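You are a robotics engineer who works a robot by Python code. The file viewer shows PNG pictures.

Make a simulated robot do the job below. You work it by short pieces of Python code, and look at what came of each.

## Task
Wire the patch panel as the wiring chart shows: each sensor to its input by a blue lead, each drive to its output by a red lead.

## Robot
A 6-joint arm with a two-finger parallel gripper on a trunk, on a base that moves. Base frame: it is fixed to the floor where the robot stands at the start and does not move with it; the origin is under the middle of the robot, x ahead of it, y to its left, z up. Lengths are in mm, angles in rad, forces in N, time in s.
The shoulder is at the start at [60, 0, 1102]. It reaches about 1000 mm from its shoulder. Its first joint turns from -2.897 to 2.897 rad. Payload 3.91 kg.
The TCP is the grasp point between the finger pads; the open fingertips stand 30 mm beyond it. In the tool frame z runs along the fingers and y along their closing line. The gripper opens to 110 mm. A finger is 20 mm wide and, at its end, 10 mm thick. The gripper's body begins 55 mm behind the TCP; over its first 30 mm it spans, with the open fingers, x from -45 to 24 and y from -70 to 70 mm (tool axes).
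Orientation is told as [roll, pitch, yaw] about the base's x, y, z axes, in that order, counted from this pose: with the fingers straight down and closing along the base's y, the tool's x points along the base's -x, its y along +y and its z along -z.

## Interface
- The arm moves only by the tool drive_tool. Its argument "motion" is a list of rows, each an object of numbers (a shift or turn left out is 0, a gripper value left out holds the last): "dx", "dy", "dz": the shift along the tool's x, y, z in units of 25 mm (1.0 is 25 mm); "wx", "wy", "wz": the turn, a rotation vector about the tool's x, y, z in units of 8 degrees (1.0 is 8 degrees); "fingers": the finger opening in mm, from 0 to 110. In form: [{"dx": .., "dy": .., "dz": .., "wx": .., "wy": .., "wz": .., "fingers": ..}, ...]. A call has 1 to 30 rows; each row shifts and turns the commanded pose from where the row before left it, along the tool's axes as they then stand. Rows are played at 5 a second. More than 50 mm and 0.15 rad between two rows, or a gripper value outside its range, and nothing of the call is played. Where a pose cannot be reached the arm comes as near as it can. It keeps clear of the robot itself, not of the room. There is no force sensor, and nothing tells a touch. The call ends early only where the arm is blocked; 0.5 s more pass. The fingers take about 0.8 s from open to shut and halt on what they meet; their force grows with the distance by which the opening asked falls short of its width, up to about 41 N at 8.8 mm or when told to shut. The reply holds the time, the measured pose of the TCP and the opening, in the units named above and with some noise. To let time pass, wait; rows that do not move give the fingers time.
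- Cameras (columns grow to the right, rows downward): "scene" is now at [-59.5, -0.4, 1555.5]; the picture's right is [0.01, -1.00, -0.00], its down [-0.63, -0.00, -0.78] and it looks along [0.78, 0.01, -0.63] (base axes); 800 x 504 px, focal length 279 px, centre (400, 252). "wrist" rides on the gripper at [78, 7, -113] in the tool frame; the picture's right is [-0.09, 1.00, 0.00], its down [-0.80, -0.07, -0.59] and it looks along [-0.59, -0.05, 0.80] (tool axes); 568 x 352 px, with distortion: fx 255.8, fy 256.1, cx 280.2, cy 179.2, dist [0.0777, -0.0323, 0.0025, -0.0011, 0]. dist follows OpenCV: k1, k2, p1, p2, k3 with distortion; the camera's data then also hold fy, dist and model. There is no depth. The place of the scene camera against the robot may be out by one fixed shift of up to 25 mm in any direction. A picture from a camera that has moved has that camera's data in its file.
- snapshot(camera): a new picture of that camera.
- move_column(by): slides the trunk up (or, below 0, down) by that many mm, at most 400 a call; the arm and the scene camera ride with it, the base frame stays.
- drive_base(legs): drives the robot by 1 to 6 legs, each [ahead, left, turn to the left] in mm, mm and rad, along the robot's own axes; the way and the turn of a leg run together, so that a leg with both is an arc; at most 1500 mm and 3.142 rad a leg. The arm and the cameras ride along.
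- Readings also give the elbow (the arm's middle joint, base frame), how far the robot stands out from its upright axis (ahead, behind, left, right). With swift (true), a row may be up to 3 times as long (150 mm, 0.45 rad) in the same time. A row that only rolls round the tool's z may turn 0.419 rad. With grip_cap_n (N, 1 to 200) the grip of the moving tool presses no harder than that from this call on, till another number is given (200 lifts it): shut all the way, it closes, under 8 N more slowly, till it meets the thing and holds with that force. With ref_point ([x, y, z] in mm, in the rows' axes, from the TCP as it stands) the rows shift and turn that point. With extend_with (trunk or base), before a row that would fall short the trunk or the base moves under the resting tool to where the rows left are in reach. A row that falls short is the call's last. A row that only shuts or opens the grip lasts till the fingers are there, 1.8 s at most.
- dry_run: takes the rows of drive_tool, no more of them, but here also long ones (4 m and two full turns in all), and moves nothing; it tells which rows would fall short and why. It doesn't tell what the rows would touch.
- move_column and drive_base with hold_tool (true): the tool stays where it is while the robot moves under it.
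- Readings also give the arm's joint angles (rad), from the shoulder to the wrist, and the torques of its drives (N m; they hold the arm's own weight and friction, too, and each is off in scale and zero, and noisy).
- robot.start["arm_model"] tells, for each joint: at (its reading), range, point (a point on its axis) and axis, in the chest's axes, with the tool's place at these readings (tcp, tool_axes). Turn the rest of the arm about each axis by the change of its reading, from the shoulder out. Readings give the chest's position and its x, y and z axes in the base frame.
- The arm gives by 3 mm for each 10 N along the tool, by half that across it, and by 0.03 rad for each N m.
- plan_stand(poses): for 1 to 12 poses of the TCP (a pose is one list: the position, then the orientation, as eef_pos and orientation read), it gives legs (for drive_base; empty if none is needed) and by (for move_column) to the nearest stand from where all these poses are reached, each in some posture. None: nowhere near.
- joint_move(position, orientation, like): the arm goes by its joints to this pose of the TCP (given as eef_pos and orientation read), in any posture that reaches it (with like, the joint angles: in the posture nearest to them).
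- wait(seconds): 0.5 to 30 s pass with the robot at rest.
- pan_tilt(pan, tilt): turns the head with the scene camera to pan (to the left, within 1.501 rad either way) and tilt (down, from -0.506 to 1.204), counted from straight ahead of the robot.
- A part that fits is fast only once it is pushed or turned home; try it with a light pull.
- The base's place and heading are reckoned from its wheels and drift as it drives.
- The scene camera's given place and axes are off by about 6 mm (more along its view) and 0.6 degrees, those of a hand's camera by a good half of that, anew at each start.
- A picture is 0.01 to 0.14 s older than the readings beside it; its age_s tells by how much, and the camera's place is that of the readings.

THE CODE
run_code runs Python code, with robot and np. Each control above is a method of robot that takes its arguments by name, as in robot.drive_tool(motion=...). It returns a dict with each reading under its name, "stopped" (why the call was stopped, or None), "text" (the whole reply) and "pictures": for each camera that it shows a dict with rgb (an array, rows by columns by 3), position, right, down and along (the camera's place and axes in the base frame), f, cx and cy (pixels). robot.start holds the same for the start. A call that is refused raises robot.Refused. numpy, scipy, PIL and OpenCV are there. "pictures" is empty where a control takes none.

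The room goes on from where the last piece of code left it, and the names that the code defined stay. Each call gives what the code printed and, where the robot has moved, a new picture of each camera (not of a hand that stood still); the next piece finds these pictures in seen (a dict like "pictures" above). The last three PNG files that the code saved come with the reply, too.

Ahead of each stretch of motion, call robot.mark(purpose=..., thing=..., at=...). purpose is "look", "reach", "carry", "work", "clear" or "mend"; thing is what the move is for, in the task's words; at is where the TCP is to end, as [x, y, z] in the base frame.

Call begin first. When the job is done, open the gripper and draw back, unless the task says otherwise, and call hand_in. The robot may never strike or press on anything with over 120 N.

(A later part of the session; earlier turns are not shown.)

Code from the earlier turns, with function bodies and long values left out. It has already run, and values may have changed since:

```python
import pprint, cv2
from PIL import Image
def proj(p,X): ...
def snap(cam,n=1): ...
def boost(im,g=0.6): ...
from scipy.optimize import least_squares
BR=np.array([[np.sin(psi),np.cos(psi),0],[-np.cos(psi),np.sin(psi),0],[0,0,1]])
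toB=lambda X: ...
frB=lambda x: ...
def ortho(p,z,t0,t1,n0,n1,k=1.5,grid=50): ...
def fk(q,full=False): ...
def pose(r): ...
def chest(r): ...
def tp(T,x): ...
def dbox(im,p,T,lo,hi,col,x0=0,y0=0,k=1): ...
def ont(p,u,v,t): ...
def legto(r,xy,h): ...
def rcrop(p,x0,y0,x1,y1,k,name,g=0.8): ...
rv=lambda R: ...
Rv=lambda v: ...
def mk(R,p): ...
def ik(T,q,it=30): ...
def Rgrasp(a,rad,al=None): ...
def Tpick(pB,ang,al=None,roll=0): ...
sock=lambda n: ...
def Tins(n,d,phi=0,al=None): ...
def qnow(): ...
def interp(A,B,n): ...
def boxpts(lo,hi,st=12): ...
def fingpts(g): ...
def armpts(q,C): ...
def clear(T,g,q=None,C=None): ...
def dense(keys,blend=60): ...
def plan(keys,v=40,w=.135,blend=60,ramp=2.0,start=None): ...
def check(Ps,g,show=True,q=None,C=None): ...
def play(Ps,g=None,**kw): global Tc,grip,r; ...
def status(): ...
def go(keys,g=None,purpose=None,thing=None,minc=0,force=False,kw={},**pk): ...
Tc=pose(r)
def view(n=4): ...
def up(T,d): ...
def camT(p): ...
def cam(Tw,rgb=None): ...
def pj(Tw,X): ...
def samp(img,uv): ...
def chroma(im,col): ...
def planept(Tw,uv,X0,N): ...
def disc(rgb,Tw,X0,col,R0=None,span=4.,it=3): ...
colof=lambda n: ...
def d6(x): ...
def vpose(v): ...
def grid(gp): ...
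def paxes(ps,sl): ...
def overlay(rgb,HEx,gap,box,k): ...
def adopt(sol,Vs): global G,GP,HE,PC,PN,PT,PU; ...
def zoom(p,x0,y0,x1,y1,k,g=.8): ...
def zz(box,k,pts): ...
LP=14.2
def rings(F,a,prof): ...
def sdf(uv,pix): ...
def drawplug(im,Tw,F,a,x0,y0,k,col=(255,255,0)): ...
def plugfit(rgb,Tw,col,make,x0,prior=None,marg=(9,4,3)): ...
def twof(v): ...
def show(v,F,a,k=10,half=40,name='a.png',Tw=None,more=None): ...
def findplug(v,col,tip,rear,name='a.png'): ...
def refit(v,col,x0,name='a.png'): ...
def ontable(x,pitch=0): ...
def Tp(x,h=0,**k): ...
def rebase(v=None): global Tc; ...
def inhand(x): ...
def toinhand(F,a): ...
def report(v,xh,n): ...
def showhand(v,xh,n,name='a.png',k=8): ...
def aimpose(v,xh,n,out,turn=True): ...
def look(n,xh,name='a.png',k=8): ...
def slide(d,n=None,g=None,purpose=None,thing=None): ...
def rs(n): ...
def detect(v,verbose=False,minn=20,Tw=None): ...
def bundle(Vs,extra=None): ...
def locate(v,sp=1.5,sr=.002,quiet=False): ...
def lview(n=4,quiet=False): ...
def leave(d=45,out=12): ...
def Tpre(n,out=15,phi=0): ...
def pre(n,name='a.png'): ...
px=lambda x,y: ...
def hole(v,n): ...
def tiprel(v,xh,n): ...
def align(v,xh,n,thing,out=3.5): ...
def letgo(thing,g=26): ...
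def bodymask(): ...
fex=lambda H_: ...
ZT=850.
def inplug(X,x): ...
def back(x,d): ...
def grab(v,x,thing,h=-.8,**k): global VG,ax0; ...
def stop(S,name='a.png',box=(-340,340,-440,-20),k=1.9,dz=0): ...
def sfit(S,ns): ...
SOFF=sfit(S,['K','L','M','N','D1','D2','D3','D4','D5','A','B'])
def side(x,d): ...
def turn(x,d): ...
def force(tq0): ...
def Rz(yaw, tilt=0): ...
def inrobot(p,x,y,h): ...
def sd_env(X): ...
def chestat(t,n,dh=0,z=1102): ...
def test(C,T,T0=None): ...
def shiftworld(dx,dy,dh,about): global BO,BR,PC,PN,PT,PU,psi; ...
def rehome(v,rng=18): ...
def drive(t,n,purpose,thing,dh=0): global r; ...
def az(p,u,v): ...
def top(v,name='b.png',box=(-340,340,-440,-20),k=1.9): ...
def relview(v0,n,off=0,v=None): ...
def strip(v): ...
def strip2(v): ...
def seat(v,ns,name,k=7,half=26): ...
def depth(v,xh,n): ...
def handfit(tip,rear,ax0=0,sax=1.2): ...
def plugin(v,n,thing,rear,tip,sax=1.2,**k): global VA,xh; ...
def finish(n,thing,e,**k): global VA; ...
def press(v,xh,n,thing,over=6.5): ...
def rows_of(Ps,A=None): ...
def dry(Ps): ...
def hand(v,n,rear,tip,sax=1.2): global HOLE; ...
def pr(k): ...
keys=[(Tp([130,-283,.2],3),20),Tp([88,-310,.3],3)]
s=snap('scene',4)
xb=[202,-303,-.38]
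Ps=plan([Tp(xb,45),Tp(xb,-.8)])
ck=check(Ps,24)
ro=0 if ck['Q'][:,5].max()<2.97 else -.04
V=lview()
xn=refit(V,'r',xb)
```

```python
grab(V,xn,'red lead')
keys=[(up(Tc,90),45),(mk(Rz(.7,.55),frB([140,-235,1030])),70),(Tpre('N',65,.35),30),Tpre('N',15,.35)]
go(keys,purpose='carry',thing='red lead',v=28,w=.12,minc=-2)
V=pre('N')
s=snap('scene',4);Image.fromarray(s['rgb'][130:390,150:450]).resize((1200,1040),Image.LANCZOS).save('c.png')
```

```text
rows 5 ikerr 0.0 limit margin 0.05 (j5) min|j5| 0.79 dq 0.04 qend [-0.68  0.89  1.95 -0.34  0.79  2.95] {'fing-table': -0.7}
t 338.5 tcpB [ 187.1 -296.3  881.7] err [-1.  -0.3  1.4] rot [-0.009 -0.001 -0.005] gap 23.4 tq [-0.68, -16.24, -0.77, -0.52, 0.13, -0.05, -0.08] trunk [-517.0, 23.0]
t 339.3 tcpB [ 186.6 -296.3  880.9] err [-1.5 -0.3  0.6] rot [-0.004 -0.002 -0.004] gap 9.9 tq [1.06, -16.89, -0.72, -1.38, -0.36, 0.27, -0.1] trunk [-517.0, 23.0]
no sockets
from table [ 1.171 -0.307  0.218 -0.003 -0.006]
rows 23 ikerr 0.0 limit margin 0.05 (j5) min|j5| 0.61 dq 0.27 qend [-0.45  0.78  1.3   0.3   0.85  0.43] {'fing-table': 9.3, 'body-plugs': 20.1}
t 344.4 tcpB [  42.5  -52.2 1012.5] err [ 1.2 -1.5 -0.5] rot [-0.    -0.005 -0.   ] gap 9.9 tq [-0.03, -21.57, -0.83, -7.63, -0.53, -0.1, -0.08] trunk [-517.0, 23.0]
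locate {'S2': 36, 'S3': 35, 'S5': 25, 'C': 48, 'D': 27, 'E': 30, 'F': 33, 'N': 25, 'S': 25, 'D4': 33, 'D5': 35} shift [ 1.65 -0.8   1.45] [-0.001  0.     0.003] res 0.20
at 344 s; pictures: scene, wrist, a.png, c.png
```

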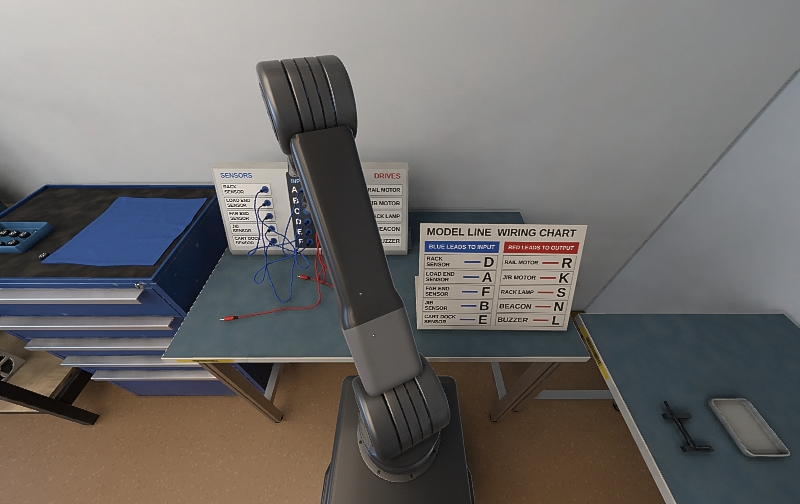

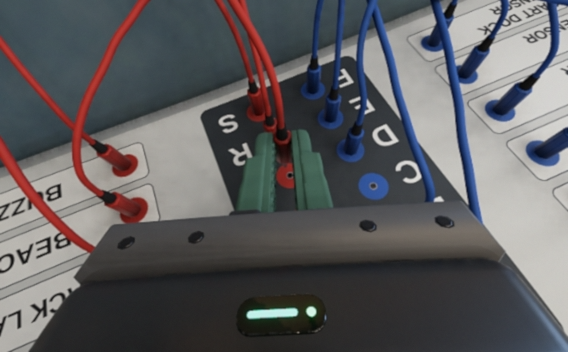

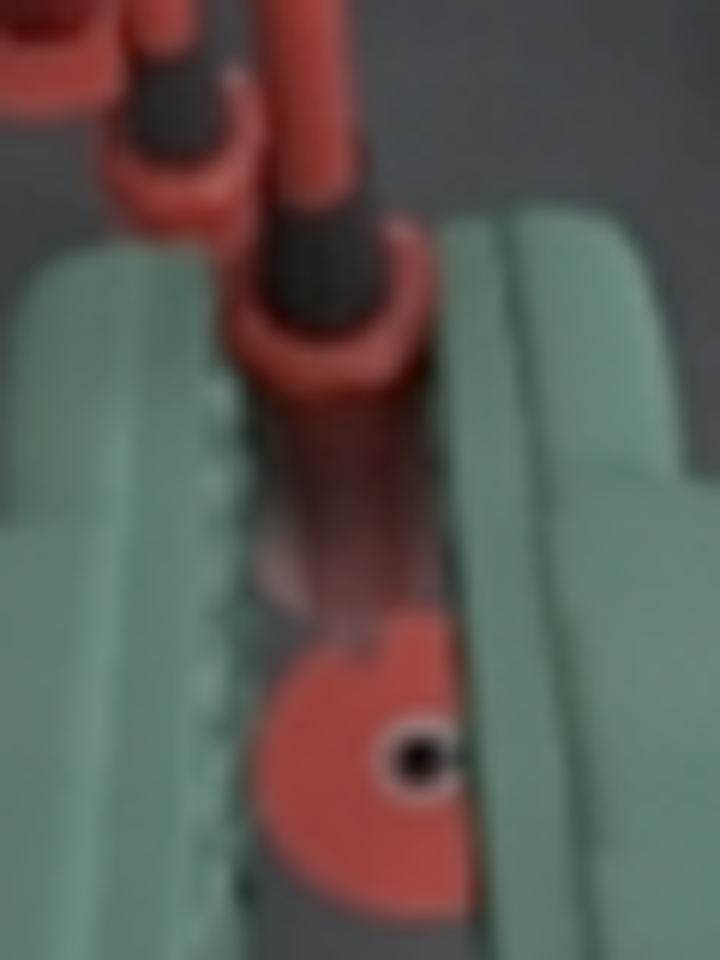

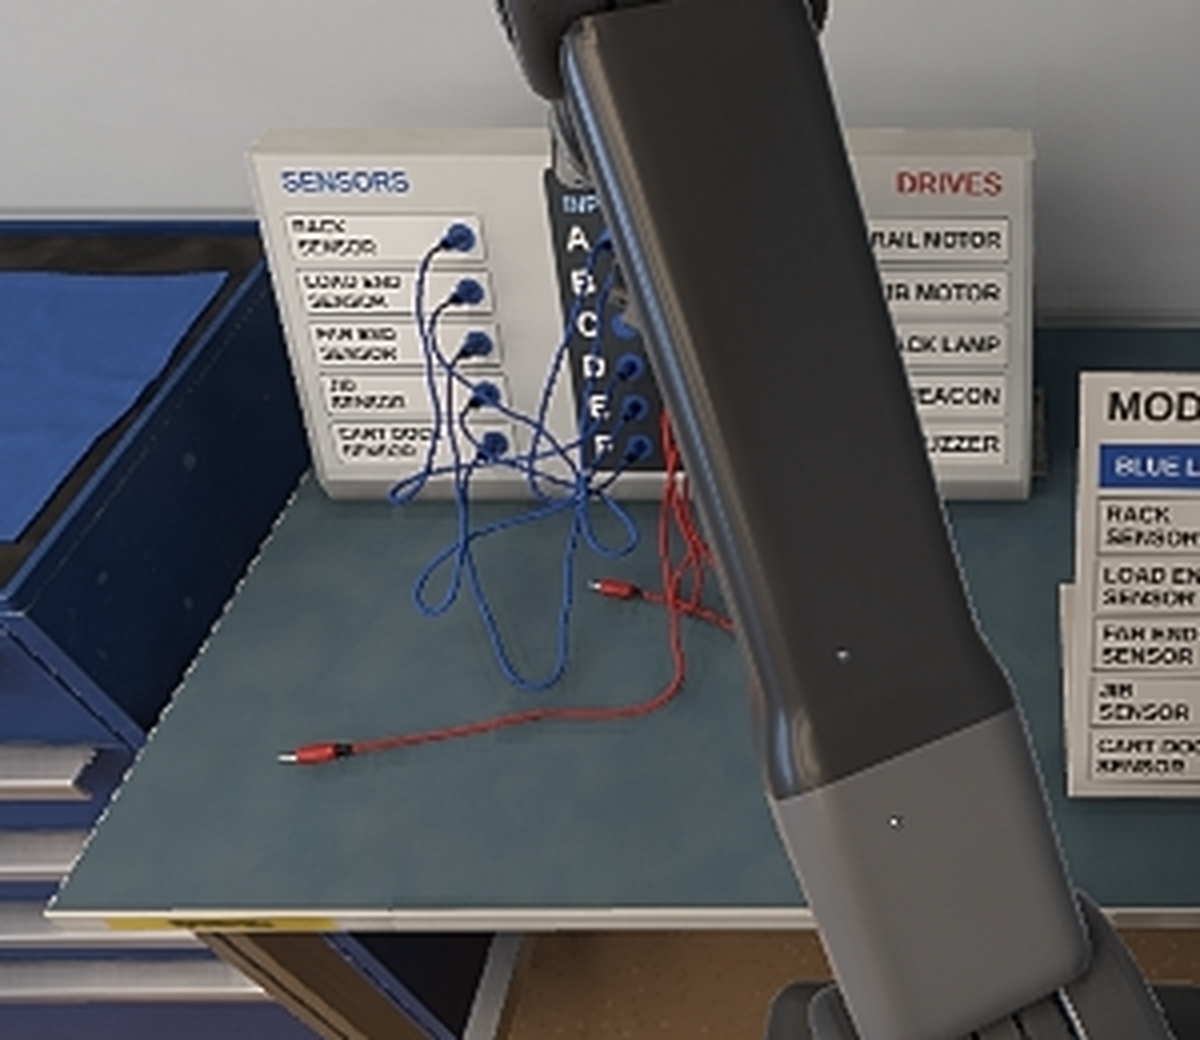

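```python
HOLE=(418,758)
plugin(V,'N','red lead',(325,337),(364,664))
s=snap('scene',4);o=ortho(s,ZT+4,-150,150,-330,-80,4.4);Image.fromarray(o).save('c.png')
```

```text
in hand [ 1.063 -0.176 -0.51  -0.007 -0.008] [ 0.   0.   0.   0.  -0.1 -0.1]
hole [289.892 174.876] model [289.58  174.874] contrast 69
tip rel. socket (t,u,out) [ 2.43 -1.1  16.27] axis [ 0.008 -0.005 -1.   ]
rows 4 ikerr 0.0 limit margin 1.16 (j4) min|j5| 0.84 dq 0.01 qend [-0.45  0.8   1.28  0.31  0.84  0.42] {'fing-panel': 24.5, 'fing-plugs': 23.8, 'body-plugs': 17.3}
t 345.9 tcpB [  40.8  -40.1 1008.4] err [-0.3  1.9 -0.2] rot [-0.002  0.007  0.   ] gap 9.9 tq [0.21, -22.88, -0.56, -7.29, -0.42, -0.04, -0.1] trunk [-517.0, 23.0]
aligned [ 0.85 -0.65  4.54] (10, 0.15)
pressed [ -0.36  -0.46 -14.79] depth -13.5 (9, 0.15) N 16.5
pulled 10.5 [ -0.26  -0.29 -14.23] depth -13.4 N -5.1 (9, 0.16)
HOLDS
at 349 s; pictures: scene, wrist, a.png, b.png, c.png
```

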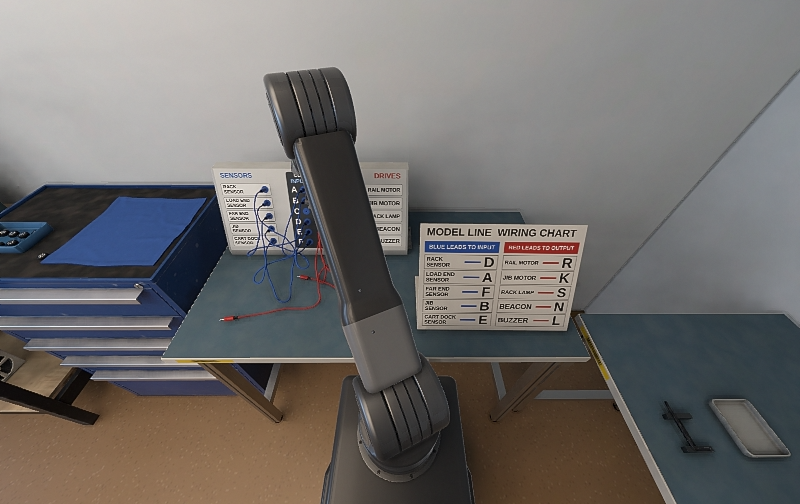

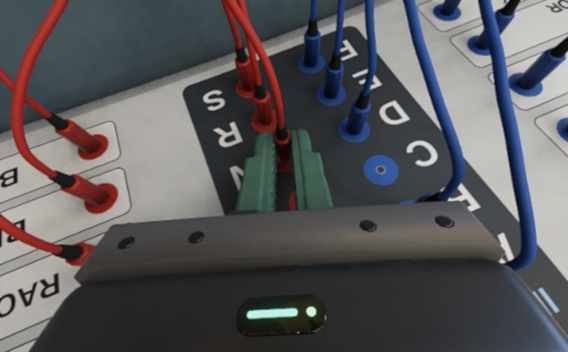

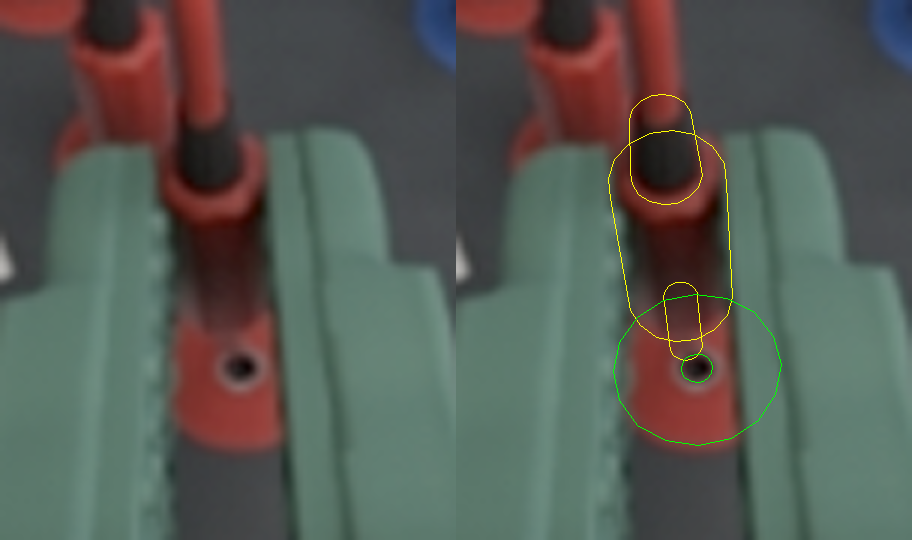

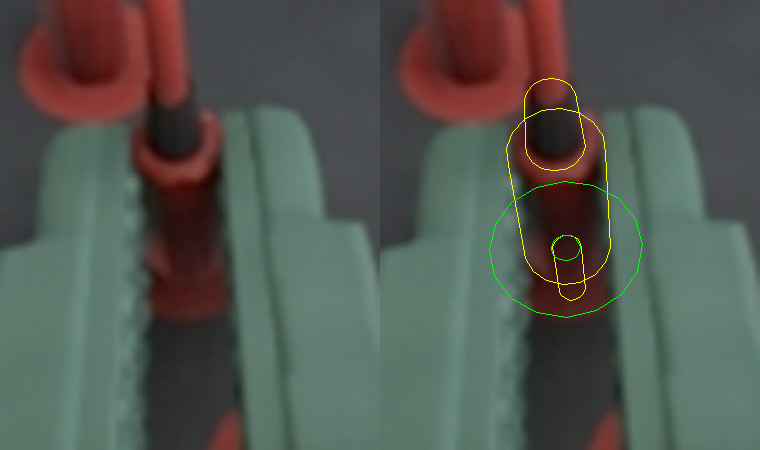

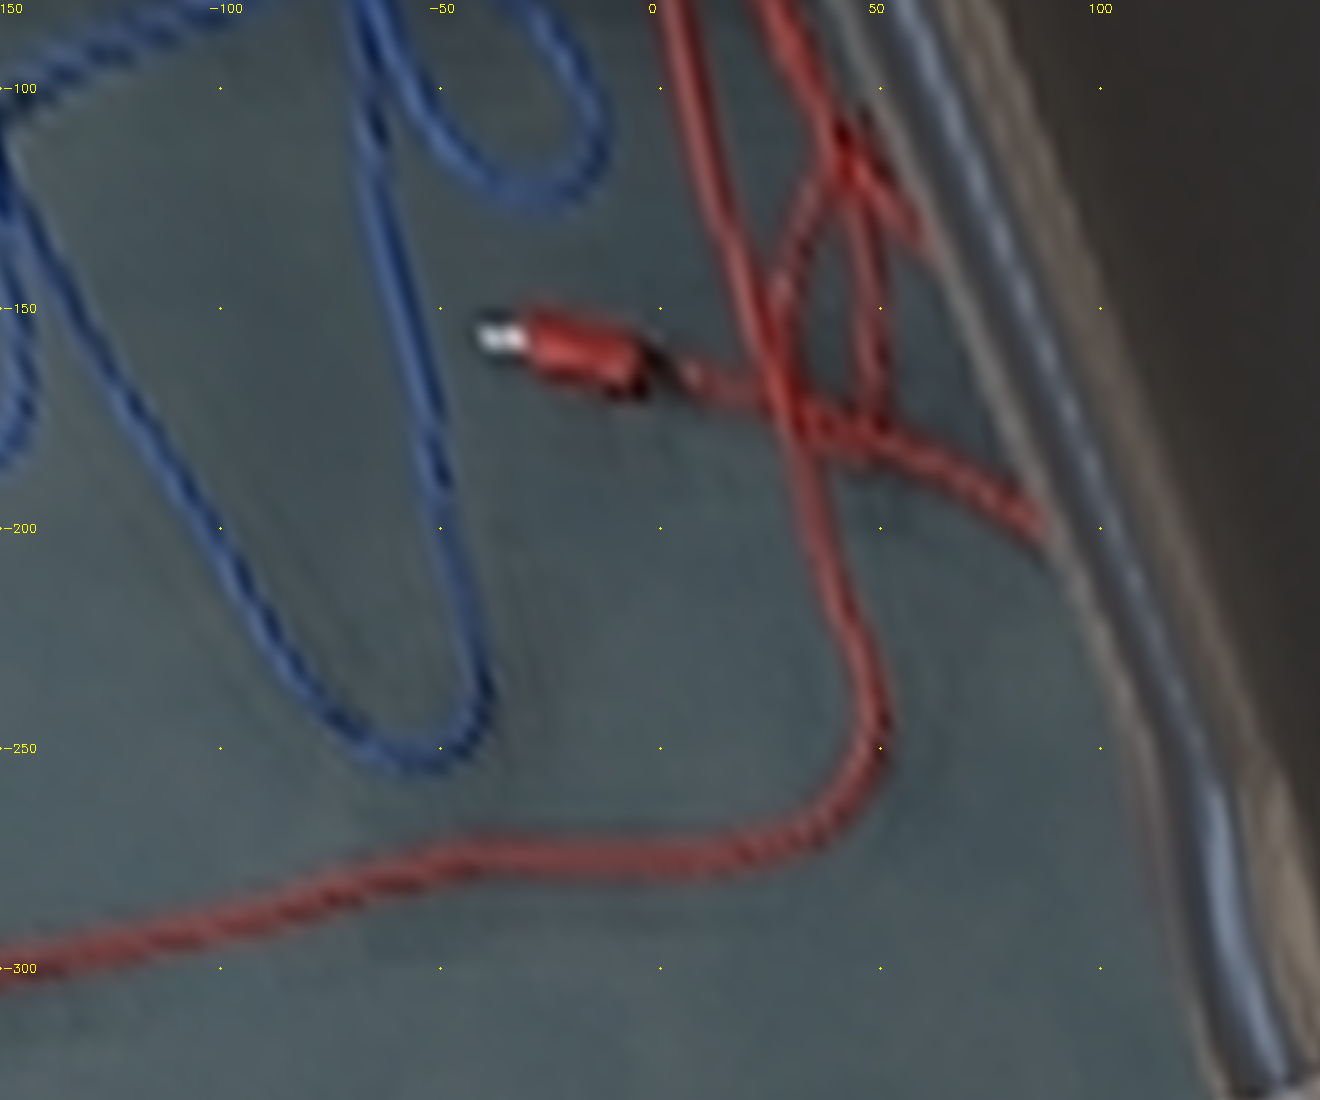

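```python
xz=[-12,-170,2.95]
keys=[(leave(),20),(mk(Rz(2.1,.5),frB([25,-160,1060])),50),Tp(xz,85)]
Ps=plan(keys);ck=check(Ps+interp(Ps[-1],Tp(xz,0),4),24);print(ck['Q'][::2].round(2))
letgo('red lead',24)
keys=[(leave(),20),(mk(Rz(2.1,.5),frB([25,-160,1060])),50),Tp(xz,85)]
go(keys,purpose='reach',thing='red lead',minc=-1)
V=lview();top(V,'b.png',(-150,100,-300,-60),4.6)
Image.fromarray(boost(V['rgb'],.8)[:220]).resize((1704,660),Image.LANCZOS).save('a.png')
s=snap('scene',4);Image.fromarray(s['rgb'][130:390,150:450]).resize((1200,1040),Image.LANCZOS).save('c.png')
```

```text
rows 20 ikerr 0.0 limit margin 0.87 (j2) min|j5| 0.34 dq 0.33 qend [-0.51  0.89  1.61  0.98  0.48 -1.72] {'fing-table': 0.1, 'fing-panel': 18.5, 'fing-plugs': 8.7, 'body-plugs': 21.1}
[[-0.44  0.83  1.23  0.3   0.85  0.41]
 [-0.43  0.75  1.27  0.3   0.91  0.41]
 [-0.5   0.64  1.44  0.2   0.76  0.32]
 [-0.59  0.56  1.6   0.07  0.58  0.27]
 [-0.67  0.51  1.75 -0.07  0.41  0.23]
 [-0.67  0.52  1.78  0.13  0.34 -0.19]
 [-0.61  0.58  1.71  0.5   0.41 -0.81]
 [-0.56  0.66  1.66  0.71  0.52 -1.27]
 [-0.54  0.7   1.63  0.76  0.57 -1.44]
 [-0.53  0.8   1.62  0.86  0.52 -1.57]
 [-0.51  0.89  1.61  0.98  0.48 -1.72]]
rows 16 ikerr 0.0 limit margin 0.88 (j2) min|j5| 0.35 dq 0.32 qend [-0.53  0.71  1.62  0.75  0.58 -1.44] {'fing-panel': 16.1, 'fing-plugs': 6.2, 'body-plugs': 17.8}
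t 353.7 tcpB [   2.1 -174.4  967. ] err [-0.1 -1.7  0.9] rot [-0.005 -0.    -0.001] gap 24.0 tq [-0.03, -19.55, -0.58, -5.21, 0.0, 0.0, -0.09] trunk [-517.0, 23.0]
locate {'S5': 35, 'B': 22, 'C': 48, 'E': 28, 'F': 23, 'R': 21, 'S': 31} shift [ 1.72 -0.13  1.12] [ 0.001 -0.001  0.001] res 0.25
at 354 s; pictures: scene, wrist, b.png, a.png, c.png
```

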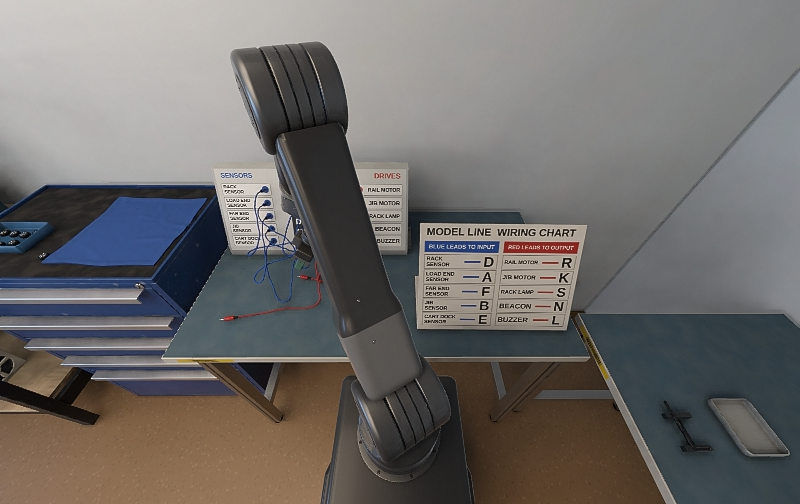

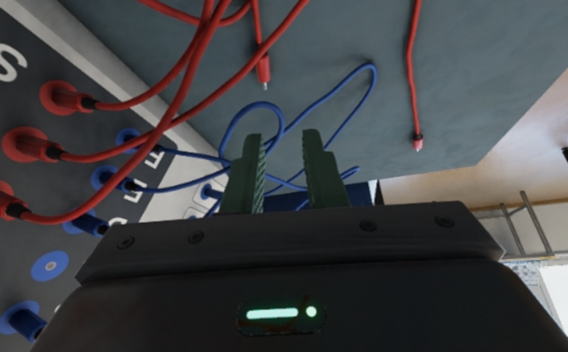

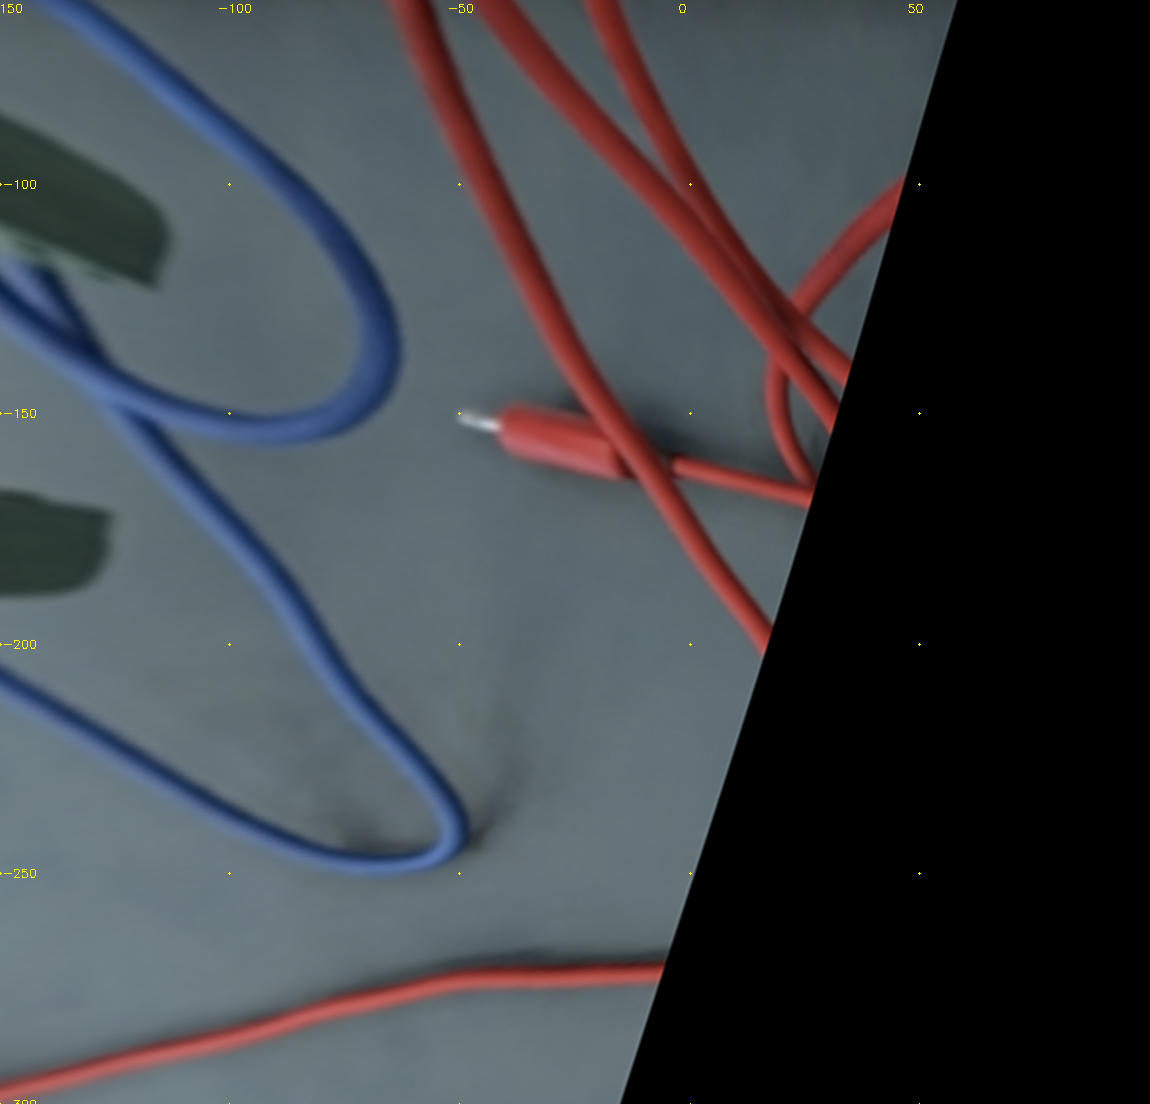

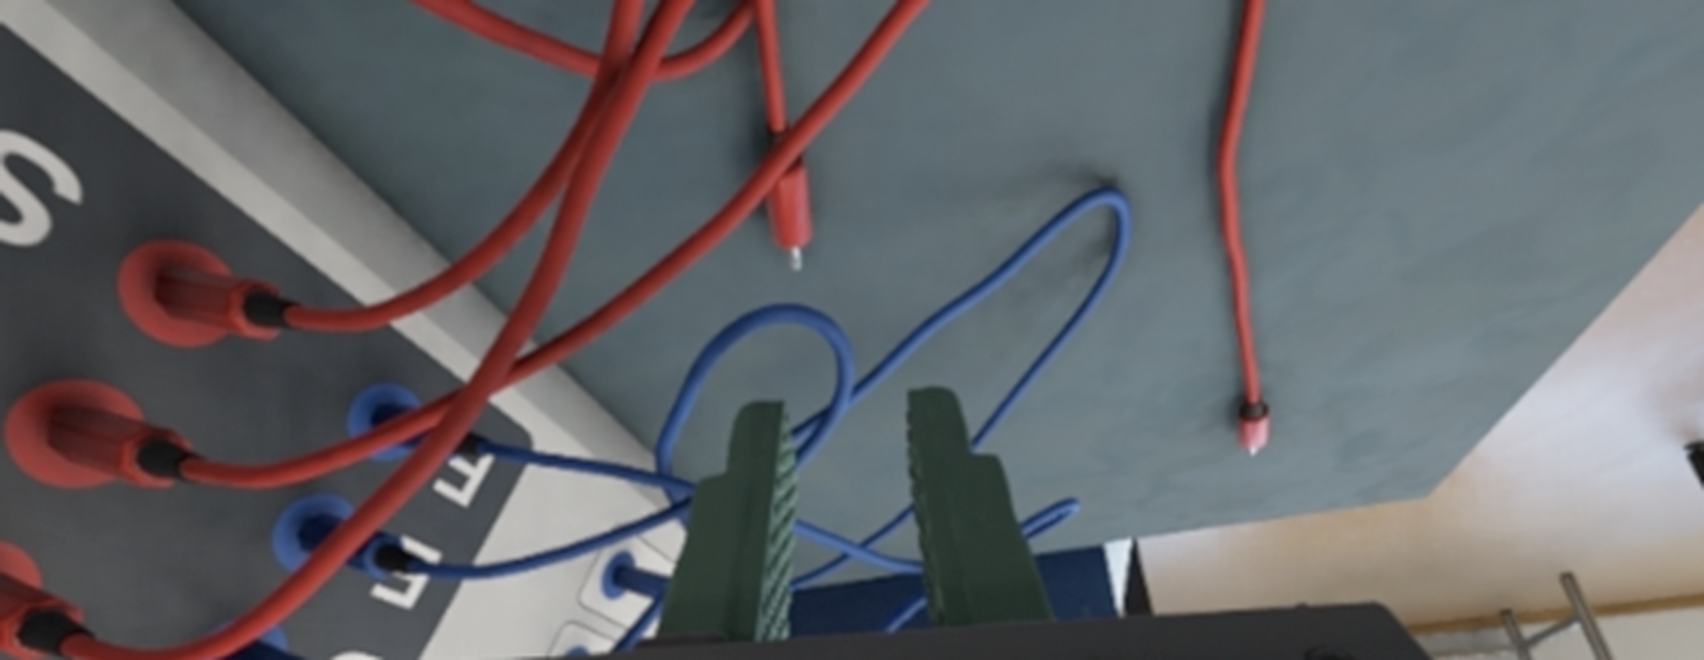

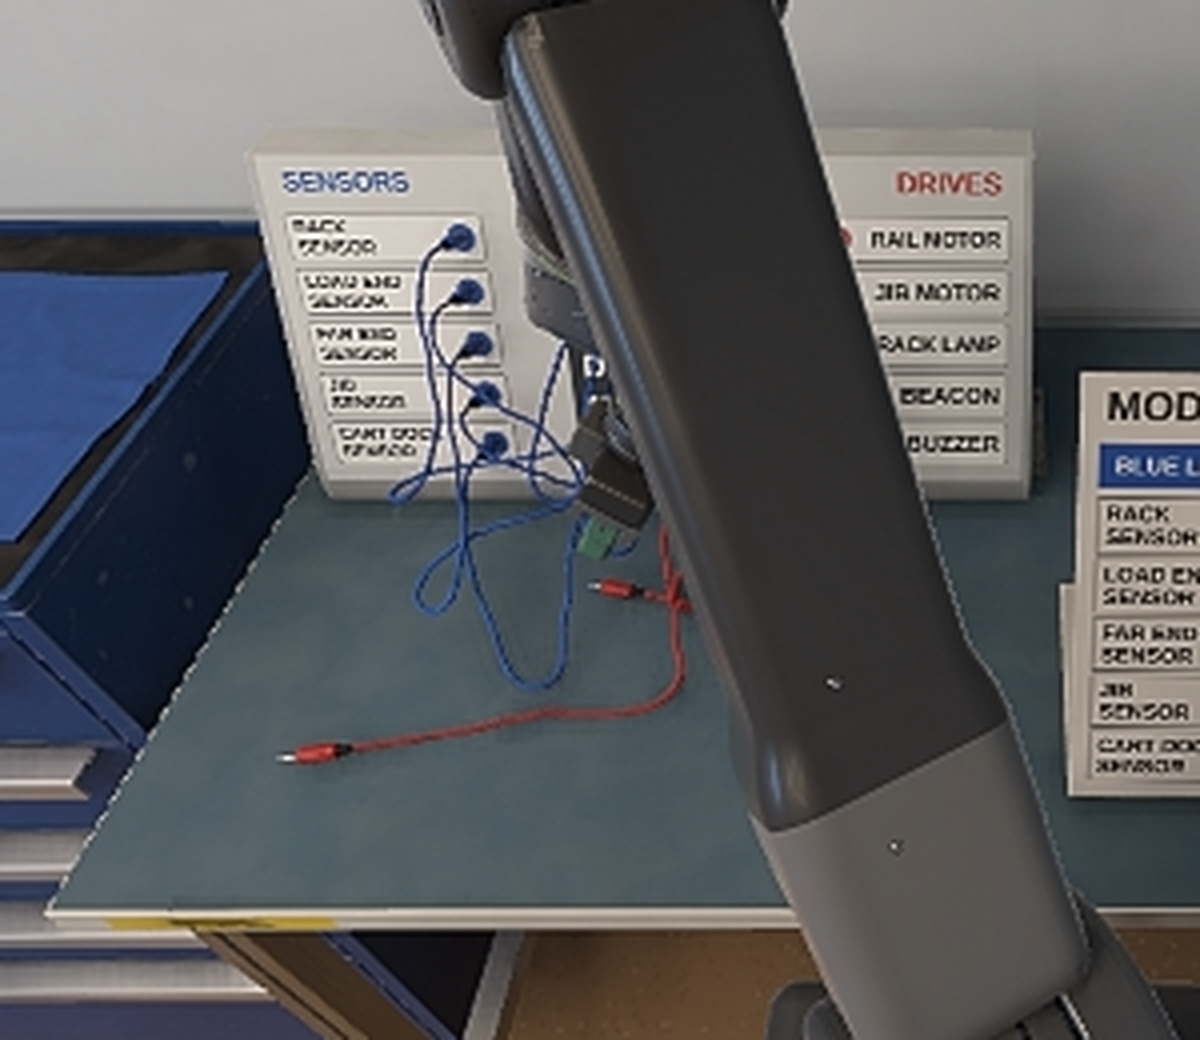

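```python
xn=findplug(V,'r',(265,90),(259,43));s0=snap('scene',6)
print(SOFF)
s_=[v_ for v_ in [s]][0]
def wray(v,uv):
    Tw=twof(v);Z=np.array([0,0,1.]);A=planept(Tw,uv,Z*ZT,Z);return Tw[:3,3],A
# points along the blue loop and R strand in the wrist picture, put at several heights and drawn in the scene picture
blue=[(221,148),(228,126),(243,108),(262,104),(277,112),(283,127),(274,146)]
red=[(306,0),(285,25),(262,50),(235,75),(205,100),(170,122)]
ref=(264,72)
o_,A=wray(V,ref);Pp=o_+(A-o_)*(o_[2]-ZT-6)/(o_[2]-ZT)
ref2=(418,142);o_,A=wray(V,ref2);Pr=o_+(A-o_)*(o_[2]-ZT-6)/(o_[2]-ZT)
print(proj(s0,np.array([Pp,Pr,sock('S5'),sock('F')])))
k_=10;x0,y0=215,225
im=np.array(Image.fromarray(s0['rgb'][y0:y0+105,x0:x0+125]).resize((1250,1050),Image.LANCZOS))
for X in (Pp,Pr,sock('S5'),sock('S4')):
    u,w=(proj(s0,X[None])[0]-[x0,y0]+.5)*k_;cv2.circle(im,(int(u),int(w)),4,(0,255,0),-1)
for pts,cl in ((blue,(255,255,0)),(red,(0,255,255))):
  for h in (20,40,60):
    Q_=[]
    for uv in pts:
        o_,A=wray(V,uv);X=o_+(A-o_)*(o_[2]-ZT-h)/(o_[2]-ZT);Q_.append((proj(s0,X[None])[0]-[x0,y0]+.5)*k_)
    cv2.polylines(im,[np.array(Q_).astype(np.int32)],False,cl,1);cv2.putText(im,str(h),tuple(np.array(Q_[0]).astype(int)),0,.5,cl,1)
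Image.fromarray(im).save('c.png')
```

```text
plug [ -18.924 -156.732    3.028] from [ -21.737 -156.854    2.912] rms 0.288
[-1.162 -0.495 19.671]
[[300.314 275.243]
 [223.857 318.3  ]
 [270.534 238.281]
 [307.612 238.808]]
at 354 s; pictures: a.png, c.png
```

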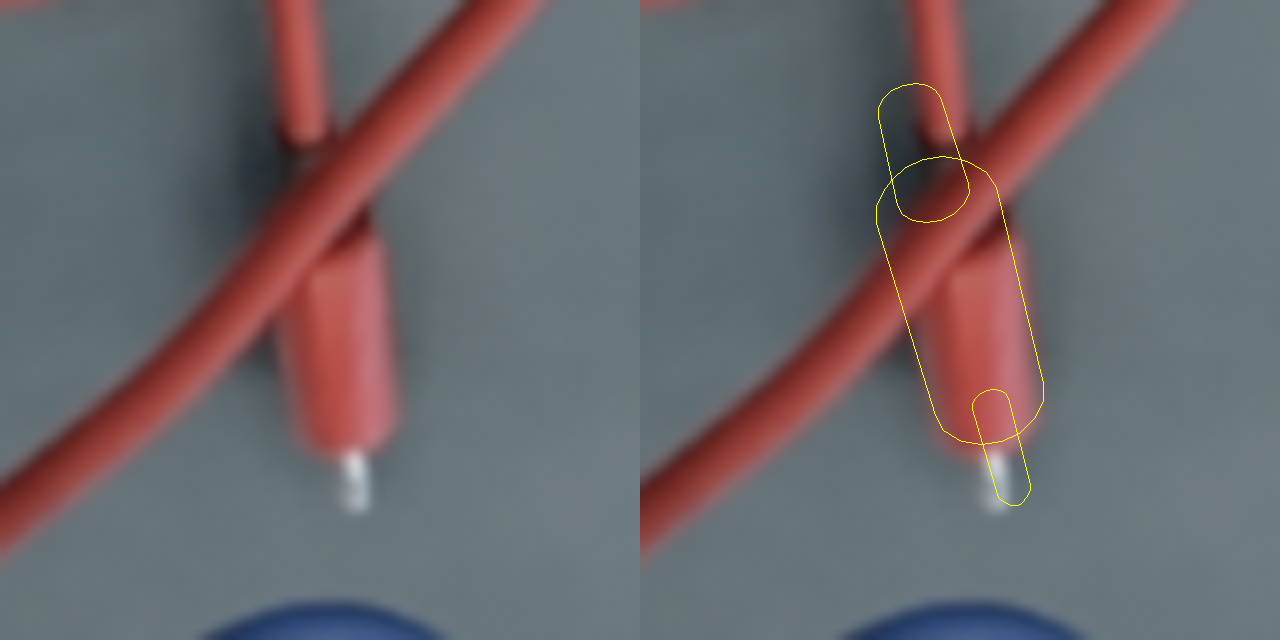

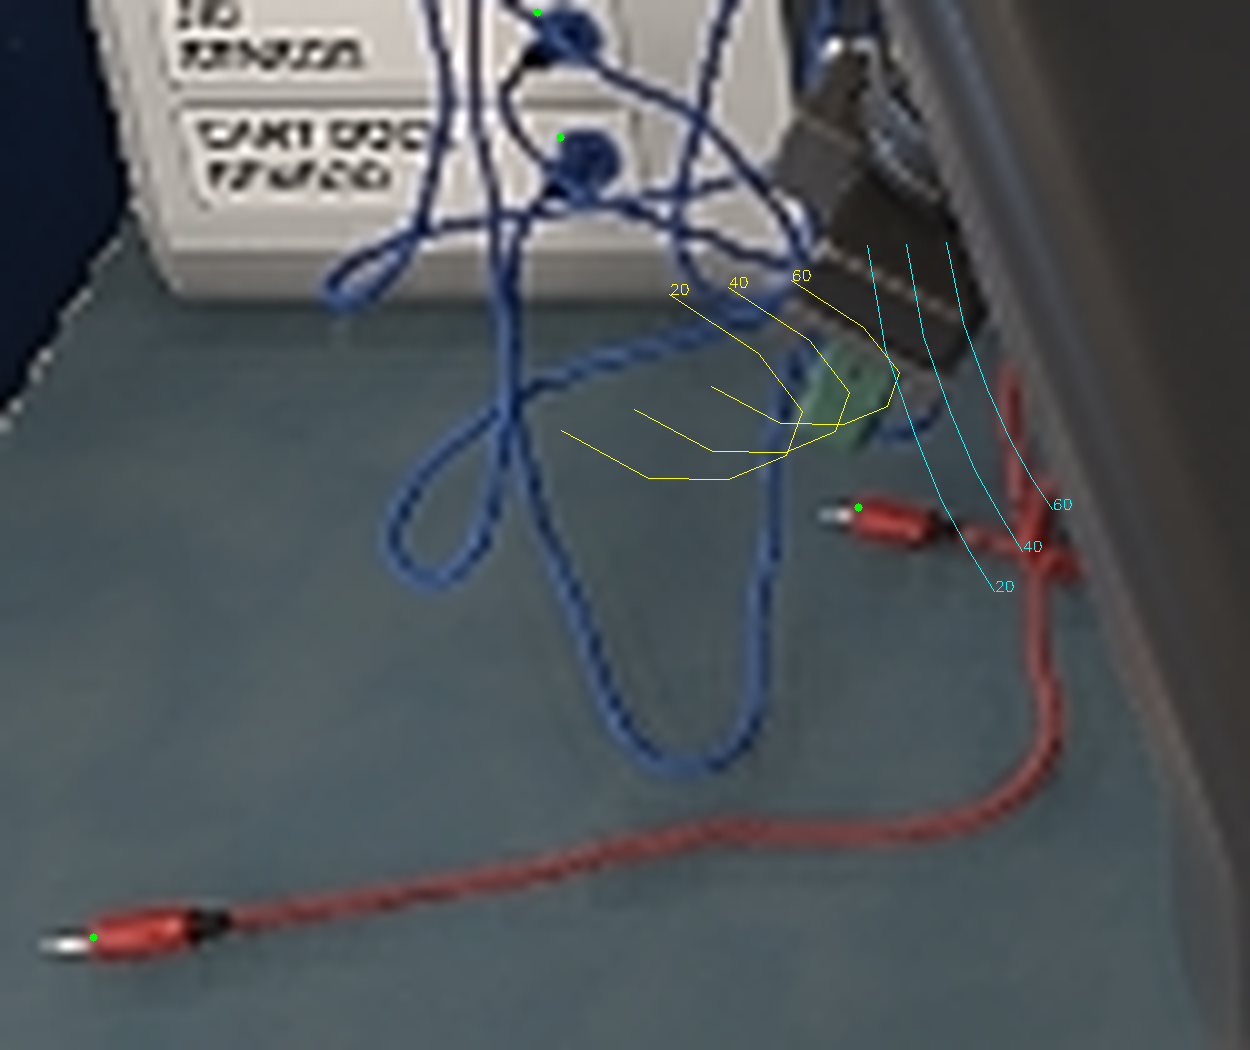

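```python
def ptfit(v,tip,sleeve_top,front_top=None):
    Tw=twof(v);Z=np.array([0,0,1.])
    def f(x):
        F,a=ontable(x);P_=[F+a*(LP-1),F-a*35.5+Z*1.8]
        return (pj(Tw,np.array(P_))-[tip,sleeve_top]).ravel()
    so=least_squares(f,[-22,-157,2.92]);print(so.x,so.fun.round(2));return so.x
xq=ptfit(V,(265.3,89.0),(259.1,43.5));show(V,*ontable(xq),k=8,name='a.png')
xg=turn(xq,-.08)
keys=[(Tp(side(xg,-55),78),25),(Tp(side(xg,-55),18),20),Tp(xg,16)]
print([toB((k_[0] if isinstance(k_,tuple) else k_)[:3,3]).round() for k_ in keys])
Ps=plan(keys,v=18);ck=check(Ps+[Tp(xg,-.8)],24)
```

```text
[ -21.554 -157.125    2.917] [ 0.02  0.32 -0.01 -0.21]
[array([ -24., -214.,  959.]), array([ -24., -214.,  899.]), array([  -8., -161.,  897.])]
rows 12 ikerr 0.0 limit margin 0.94 (j2) min|j5| 0.37 dq 0.08 qend [-0.54  0.9   1.58  0.96  0.42 -1.58] {'fing-table': -0.7}
at 354 s; pictures: a.png
```

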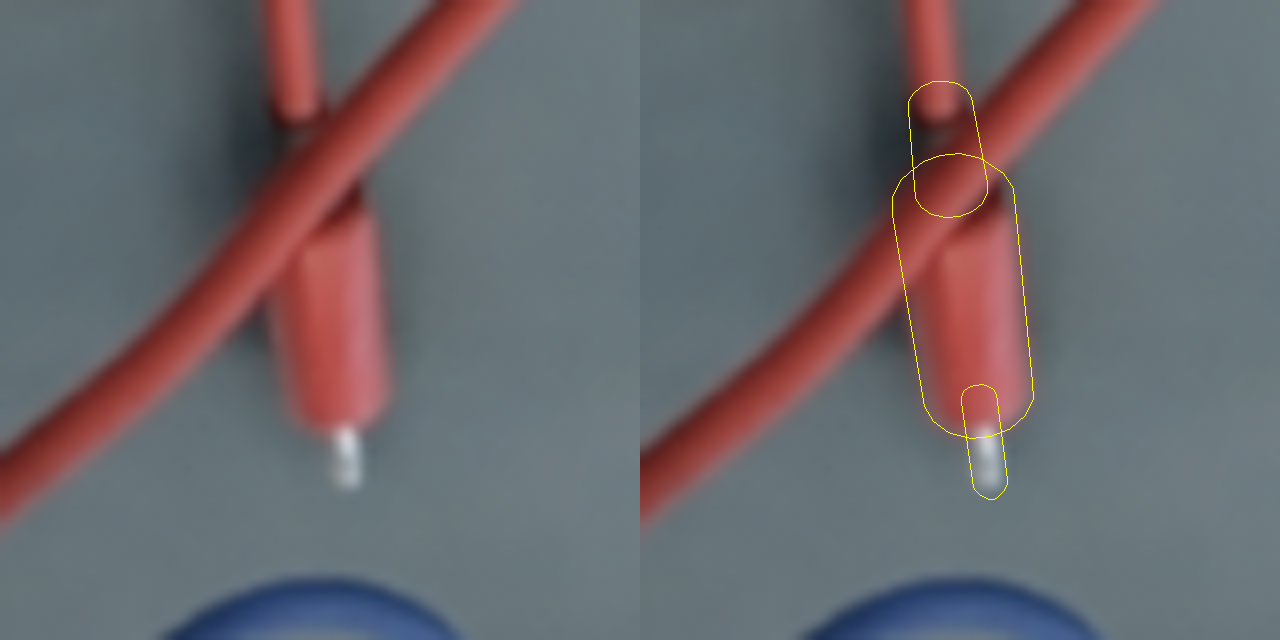

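```python
rebase(V);xg=turn(xq,-.03);xs=[-12,-212,xg[2]]
keys=[(Tp(xs,76),22),(Tp(xs,19),20),Tp(xg,17)]
go(keys,purpose='reach',thing='red lead',v=18,minc=-1,ramp=1.5)
V=lview();xn=refit(V,'r',xq)
Image.fromarray(boost(V['rgb'],.8)[:220]).resize((1704,660),Image.LANCZOS).save('b.png')
```

```text
rows 10 ikerr 0.0 limit margin 0.92 (j2) min|j5| 0.42 dq 0.07 qend [-0.53  0.87  1.58  0.9   0.47 -1.55] {'fing-table': 17.1}
t 356.0 tcpB [  -9.1 -157.5  896.3] err [-1.6  3.3 -1.8] rot [ 0.002 -0.001 -0.004] gap 24.0 tq [-0.12, -21.35, -0.64, -4.69, 0.05, 0.0, -0.18] trunk [-517.0, 23.0]
no sockets
plug [ -23.133 -153.833    2.851] from [ -21.554 -157.125    2.917] rms 0.302
at 356 s; pictures: scene, wrist, a.png, b.png
```

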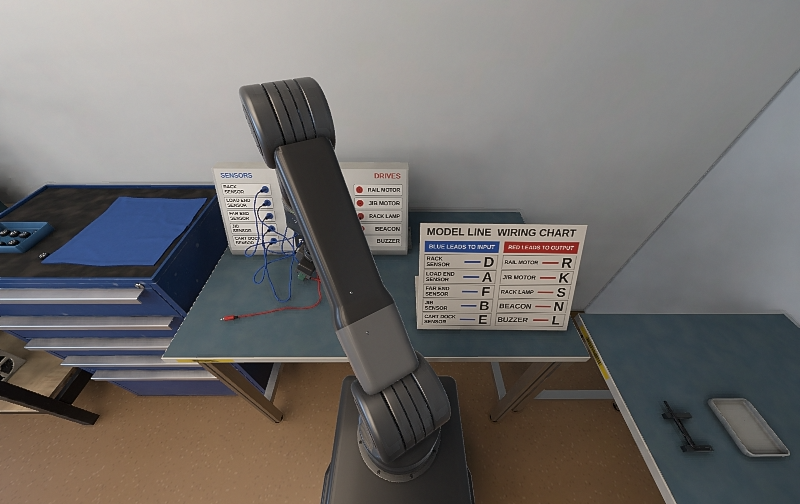

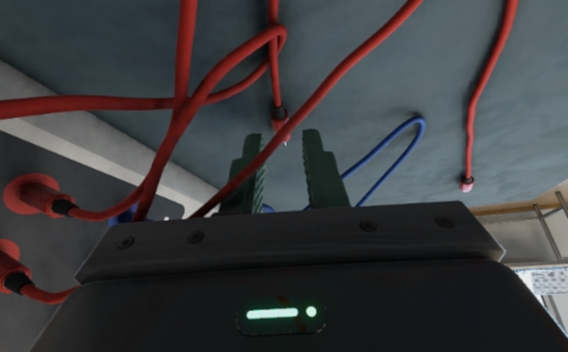

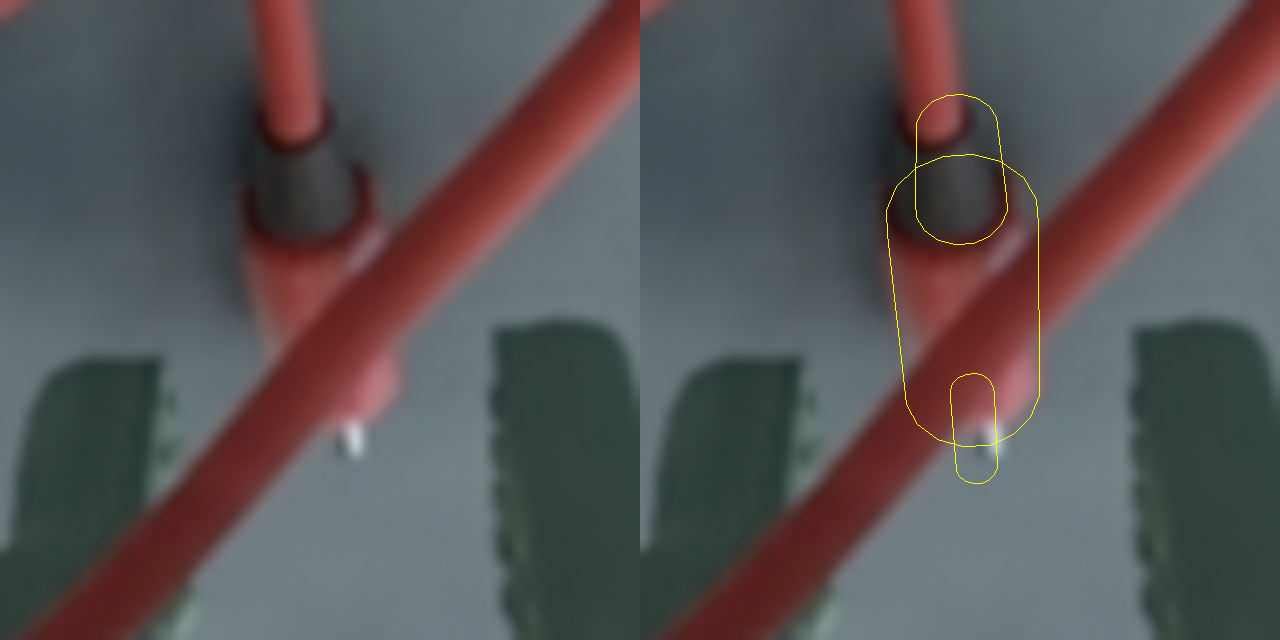

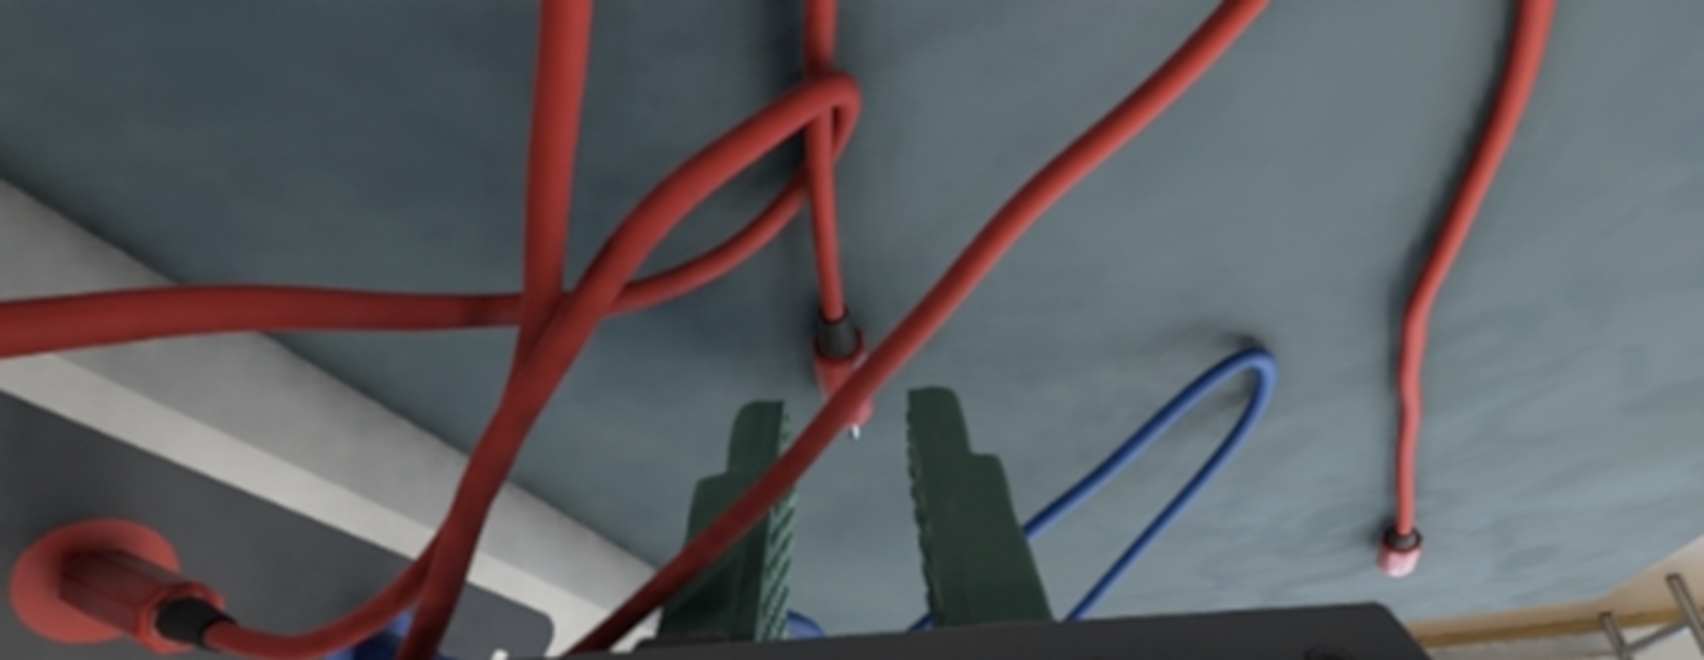

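```python
F_,a_=ontable(xn);u,w=pj(twof(V),F_-a_*10)[0];x0,y0=int(u-40),int(w-40)
cv=lambda X,Y:(x0+X/8-.5,y0+Y/8-.5)
xq2=ptfit(V,cv(354,450),cv(297,141));show(V,*ontable(xq2),k=8,name='a.png')
assert np.hypot(*(xq2-xq)[:2])<5
grab(V,turn(xq2,-.02),'red lead')
Image.fromarray(boost(VG['rgb'],.8)[:220]).resize((1704,660),Image.LANCZOS).save('b.png')
keys=[(mk(Tc[:3,:3],Tc[:3,3]+BR@[8,-22,45]),25),(mk(Rz(2.4,.52),frB([20,-205,1020])),50),(Tpre('L',70,.35),30),Tpre('L',15,.35)]
Ps=plan(keys,v=24,w=.12);ck=check(Ps,12);print(ck['Q'][::2].round(2))
```

```text
[ -21.737 -154.139    2.92 ] [ 0.11  1.12 -0.07 -0.66]
rows 3 ikerr 0.0 limit margin 1.08 (j2) min|j5| 0.46 dq 0.03 qend [-0.52  0.91  1.56  0.94  0.47 -1.62] {'fing-table': -0.7, 'body-plugs': 20.4}
t 357.1 tcpB [  -7.3 -158.4  880.8] err [ 0.4 -0.8  0.5] rot [ 0.005  0.001 -0.001] gap 24.0 tq [-0.17, -21.15, -0.61, -4.43, 0.06, 0.07, -0.09] trunk [-517.0, 23.0]
t 357.8 tcpB [  -8.9 -157.5  880.6] err [-1.3  0.1  0.3] rot [ 0.003  0.003 -0.001] gap 9.8 tq [0.32, -21.51, -0.54, -4.26, -0.02, 0.13, -0.15] trunk [-517.0, 23.0]
no sockets
from table [-0.571 -0.448 -0.602  0.002  0.   ]
rows 19 ikerr 0.0 limit margin 0.84 (j2) min|j5| 0.31 dq 0.30 qend [-0.43  0.75  1.15  0.27  1.03  0.47] {'fing-table': 7.2}
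[[-0.53  0.91  1.56  0.93  0.46 -1.61]
 [-0.54  0.85  1.6   0.9   0.47 -1.57]
 [-0.57  0.72  1.69  0.82  0.43 -1.36]
 [-0.64  0.59  1.78  0.58  0.33 -0.86]
 [-0.67  0.51  1.81  0.27  0.35 -0.31]
 [-0.63  0.51  1.71  0.21  0.5  -0.05]
 [-0.57  0.54  1.58  0.22  0.67  0.13]
 [-0.52  0.58  1.44  0.24  0.84  0.31]
 [-0.46  0.64  1.28  0.26  0.99  0.48]
 [-0.43  0.73  1.17  0.27  1.03  0.47]]
at 358 s; pictures: scene, wrist, a.png, b.png
```

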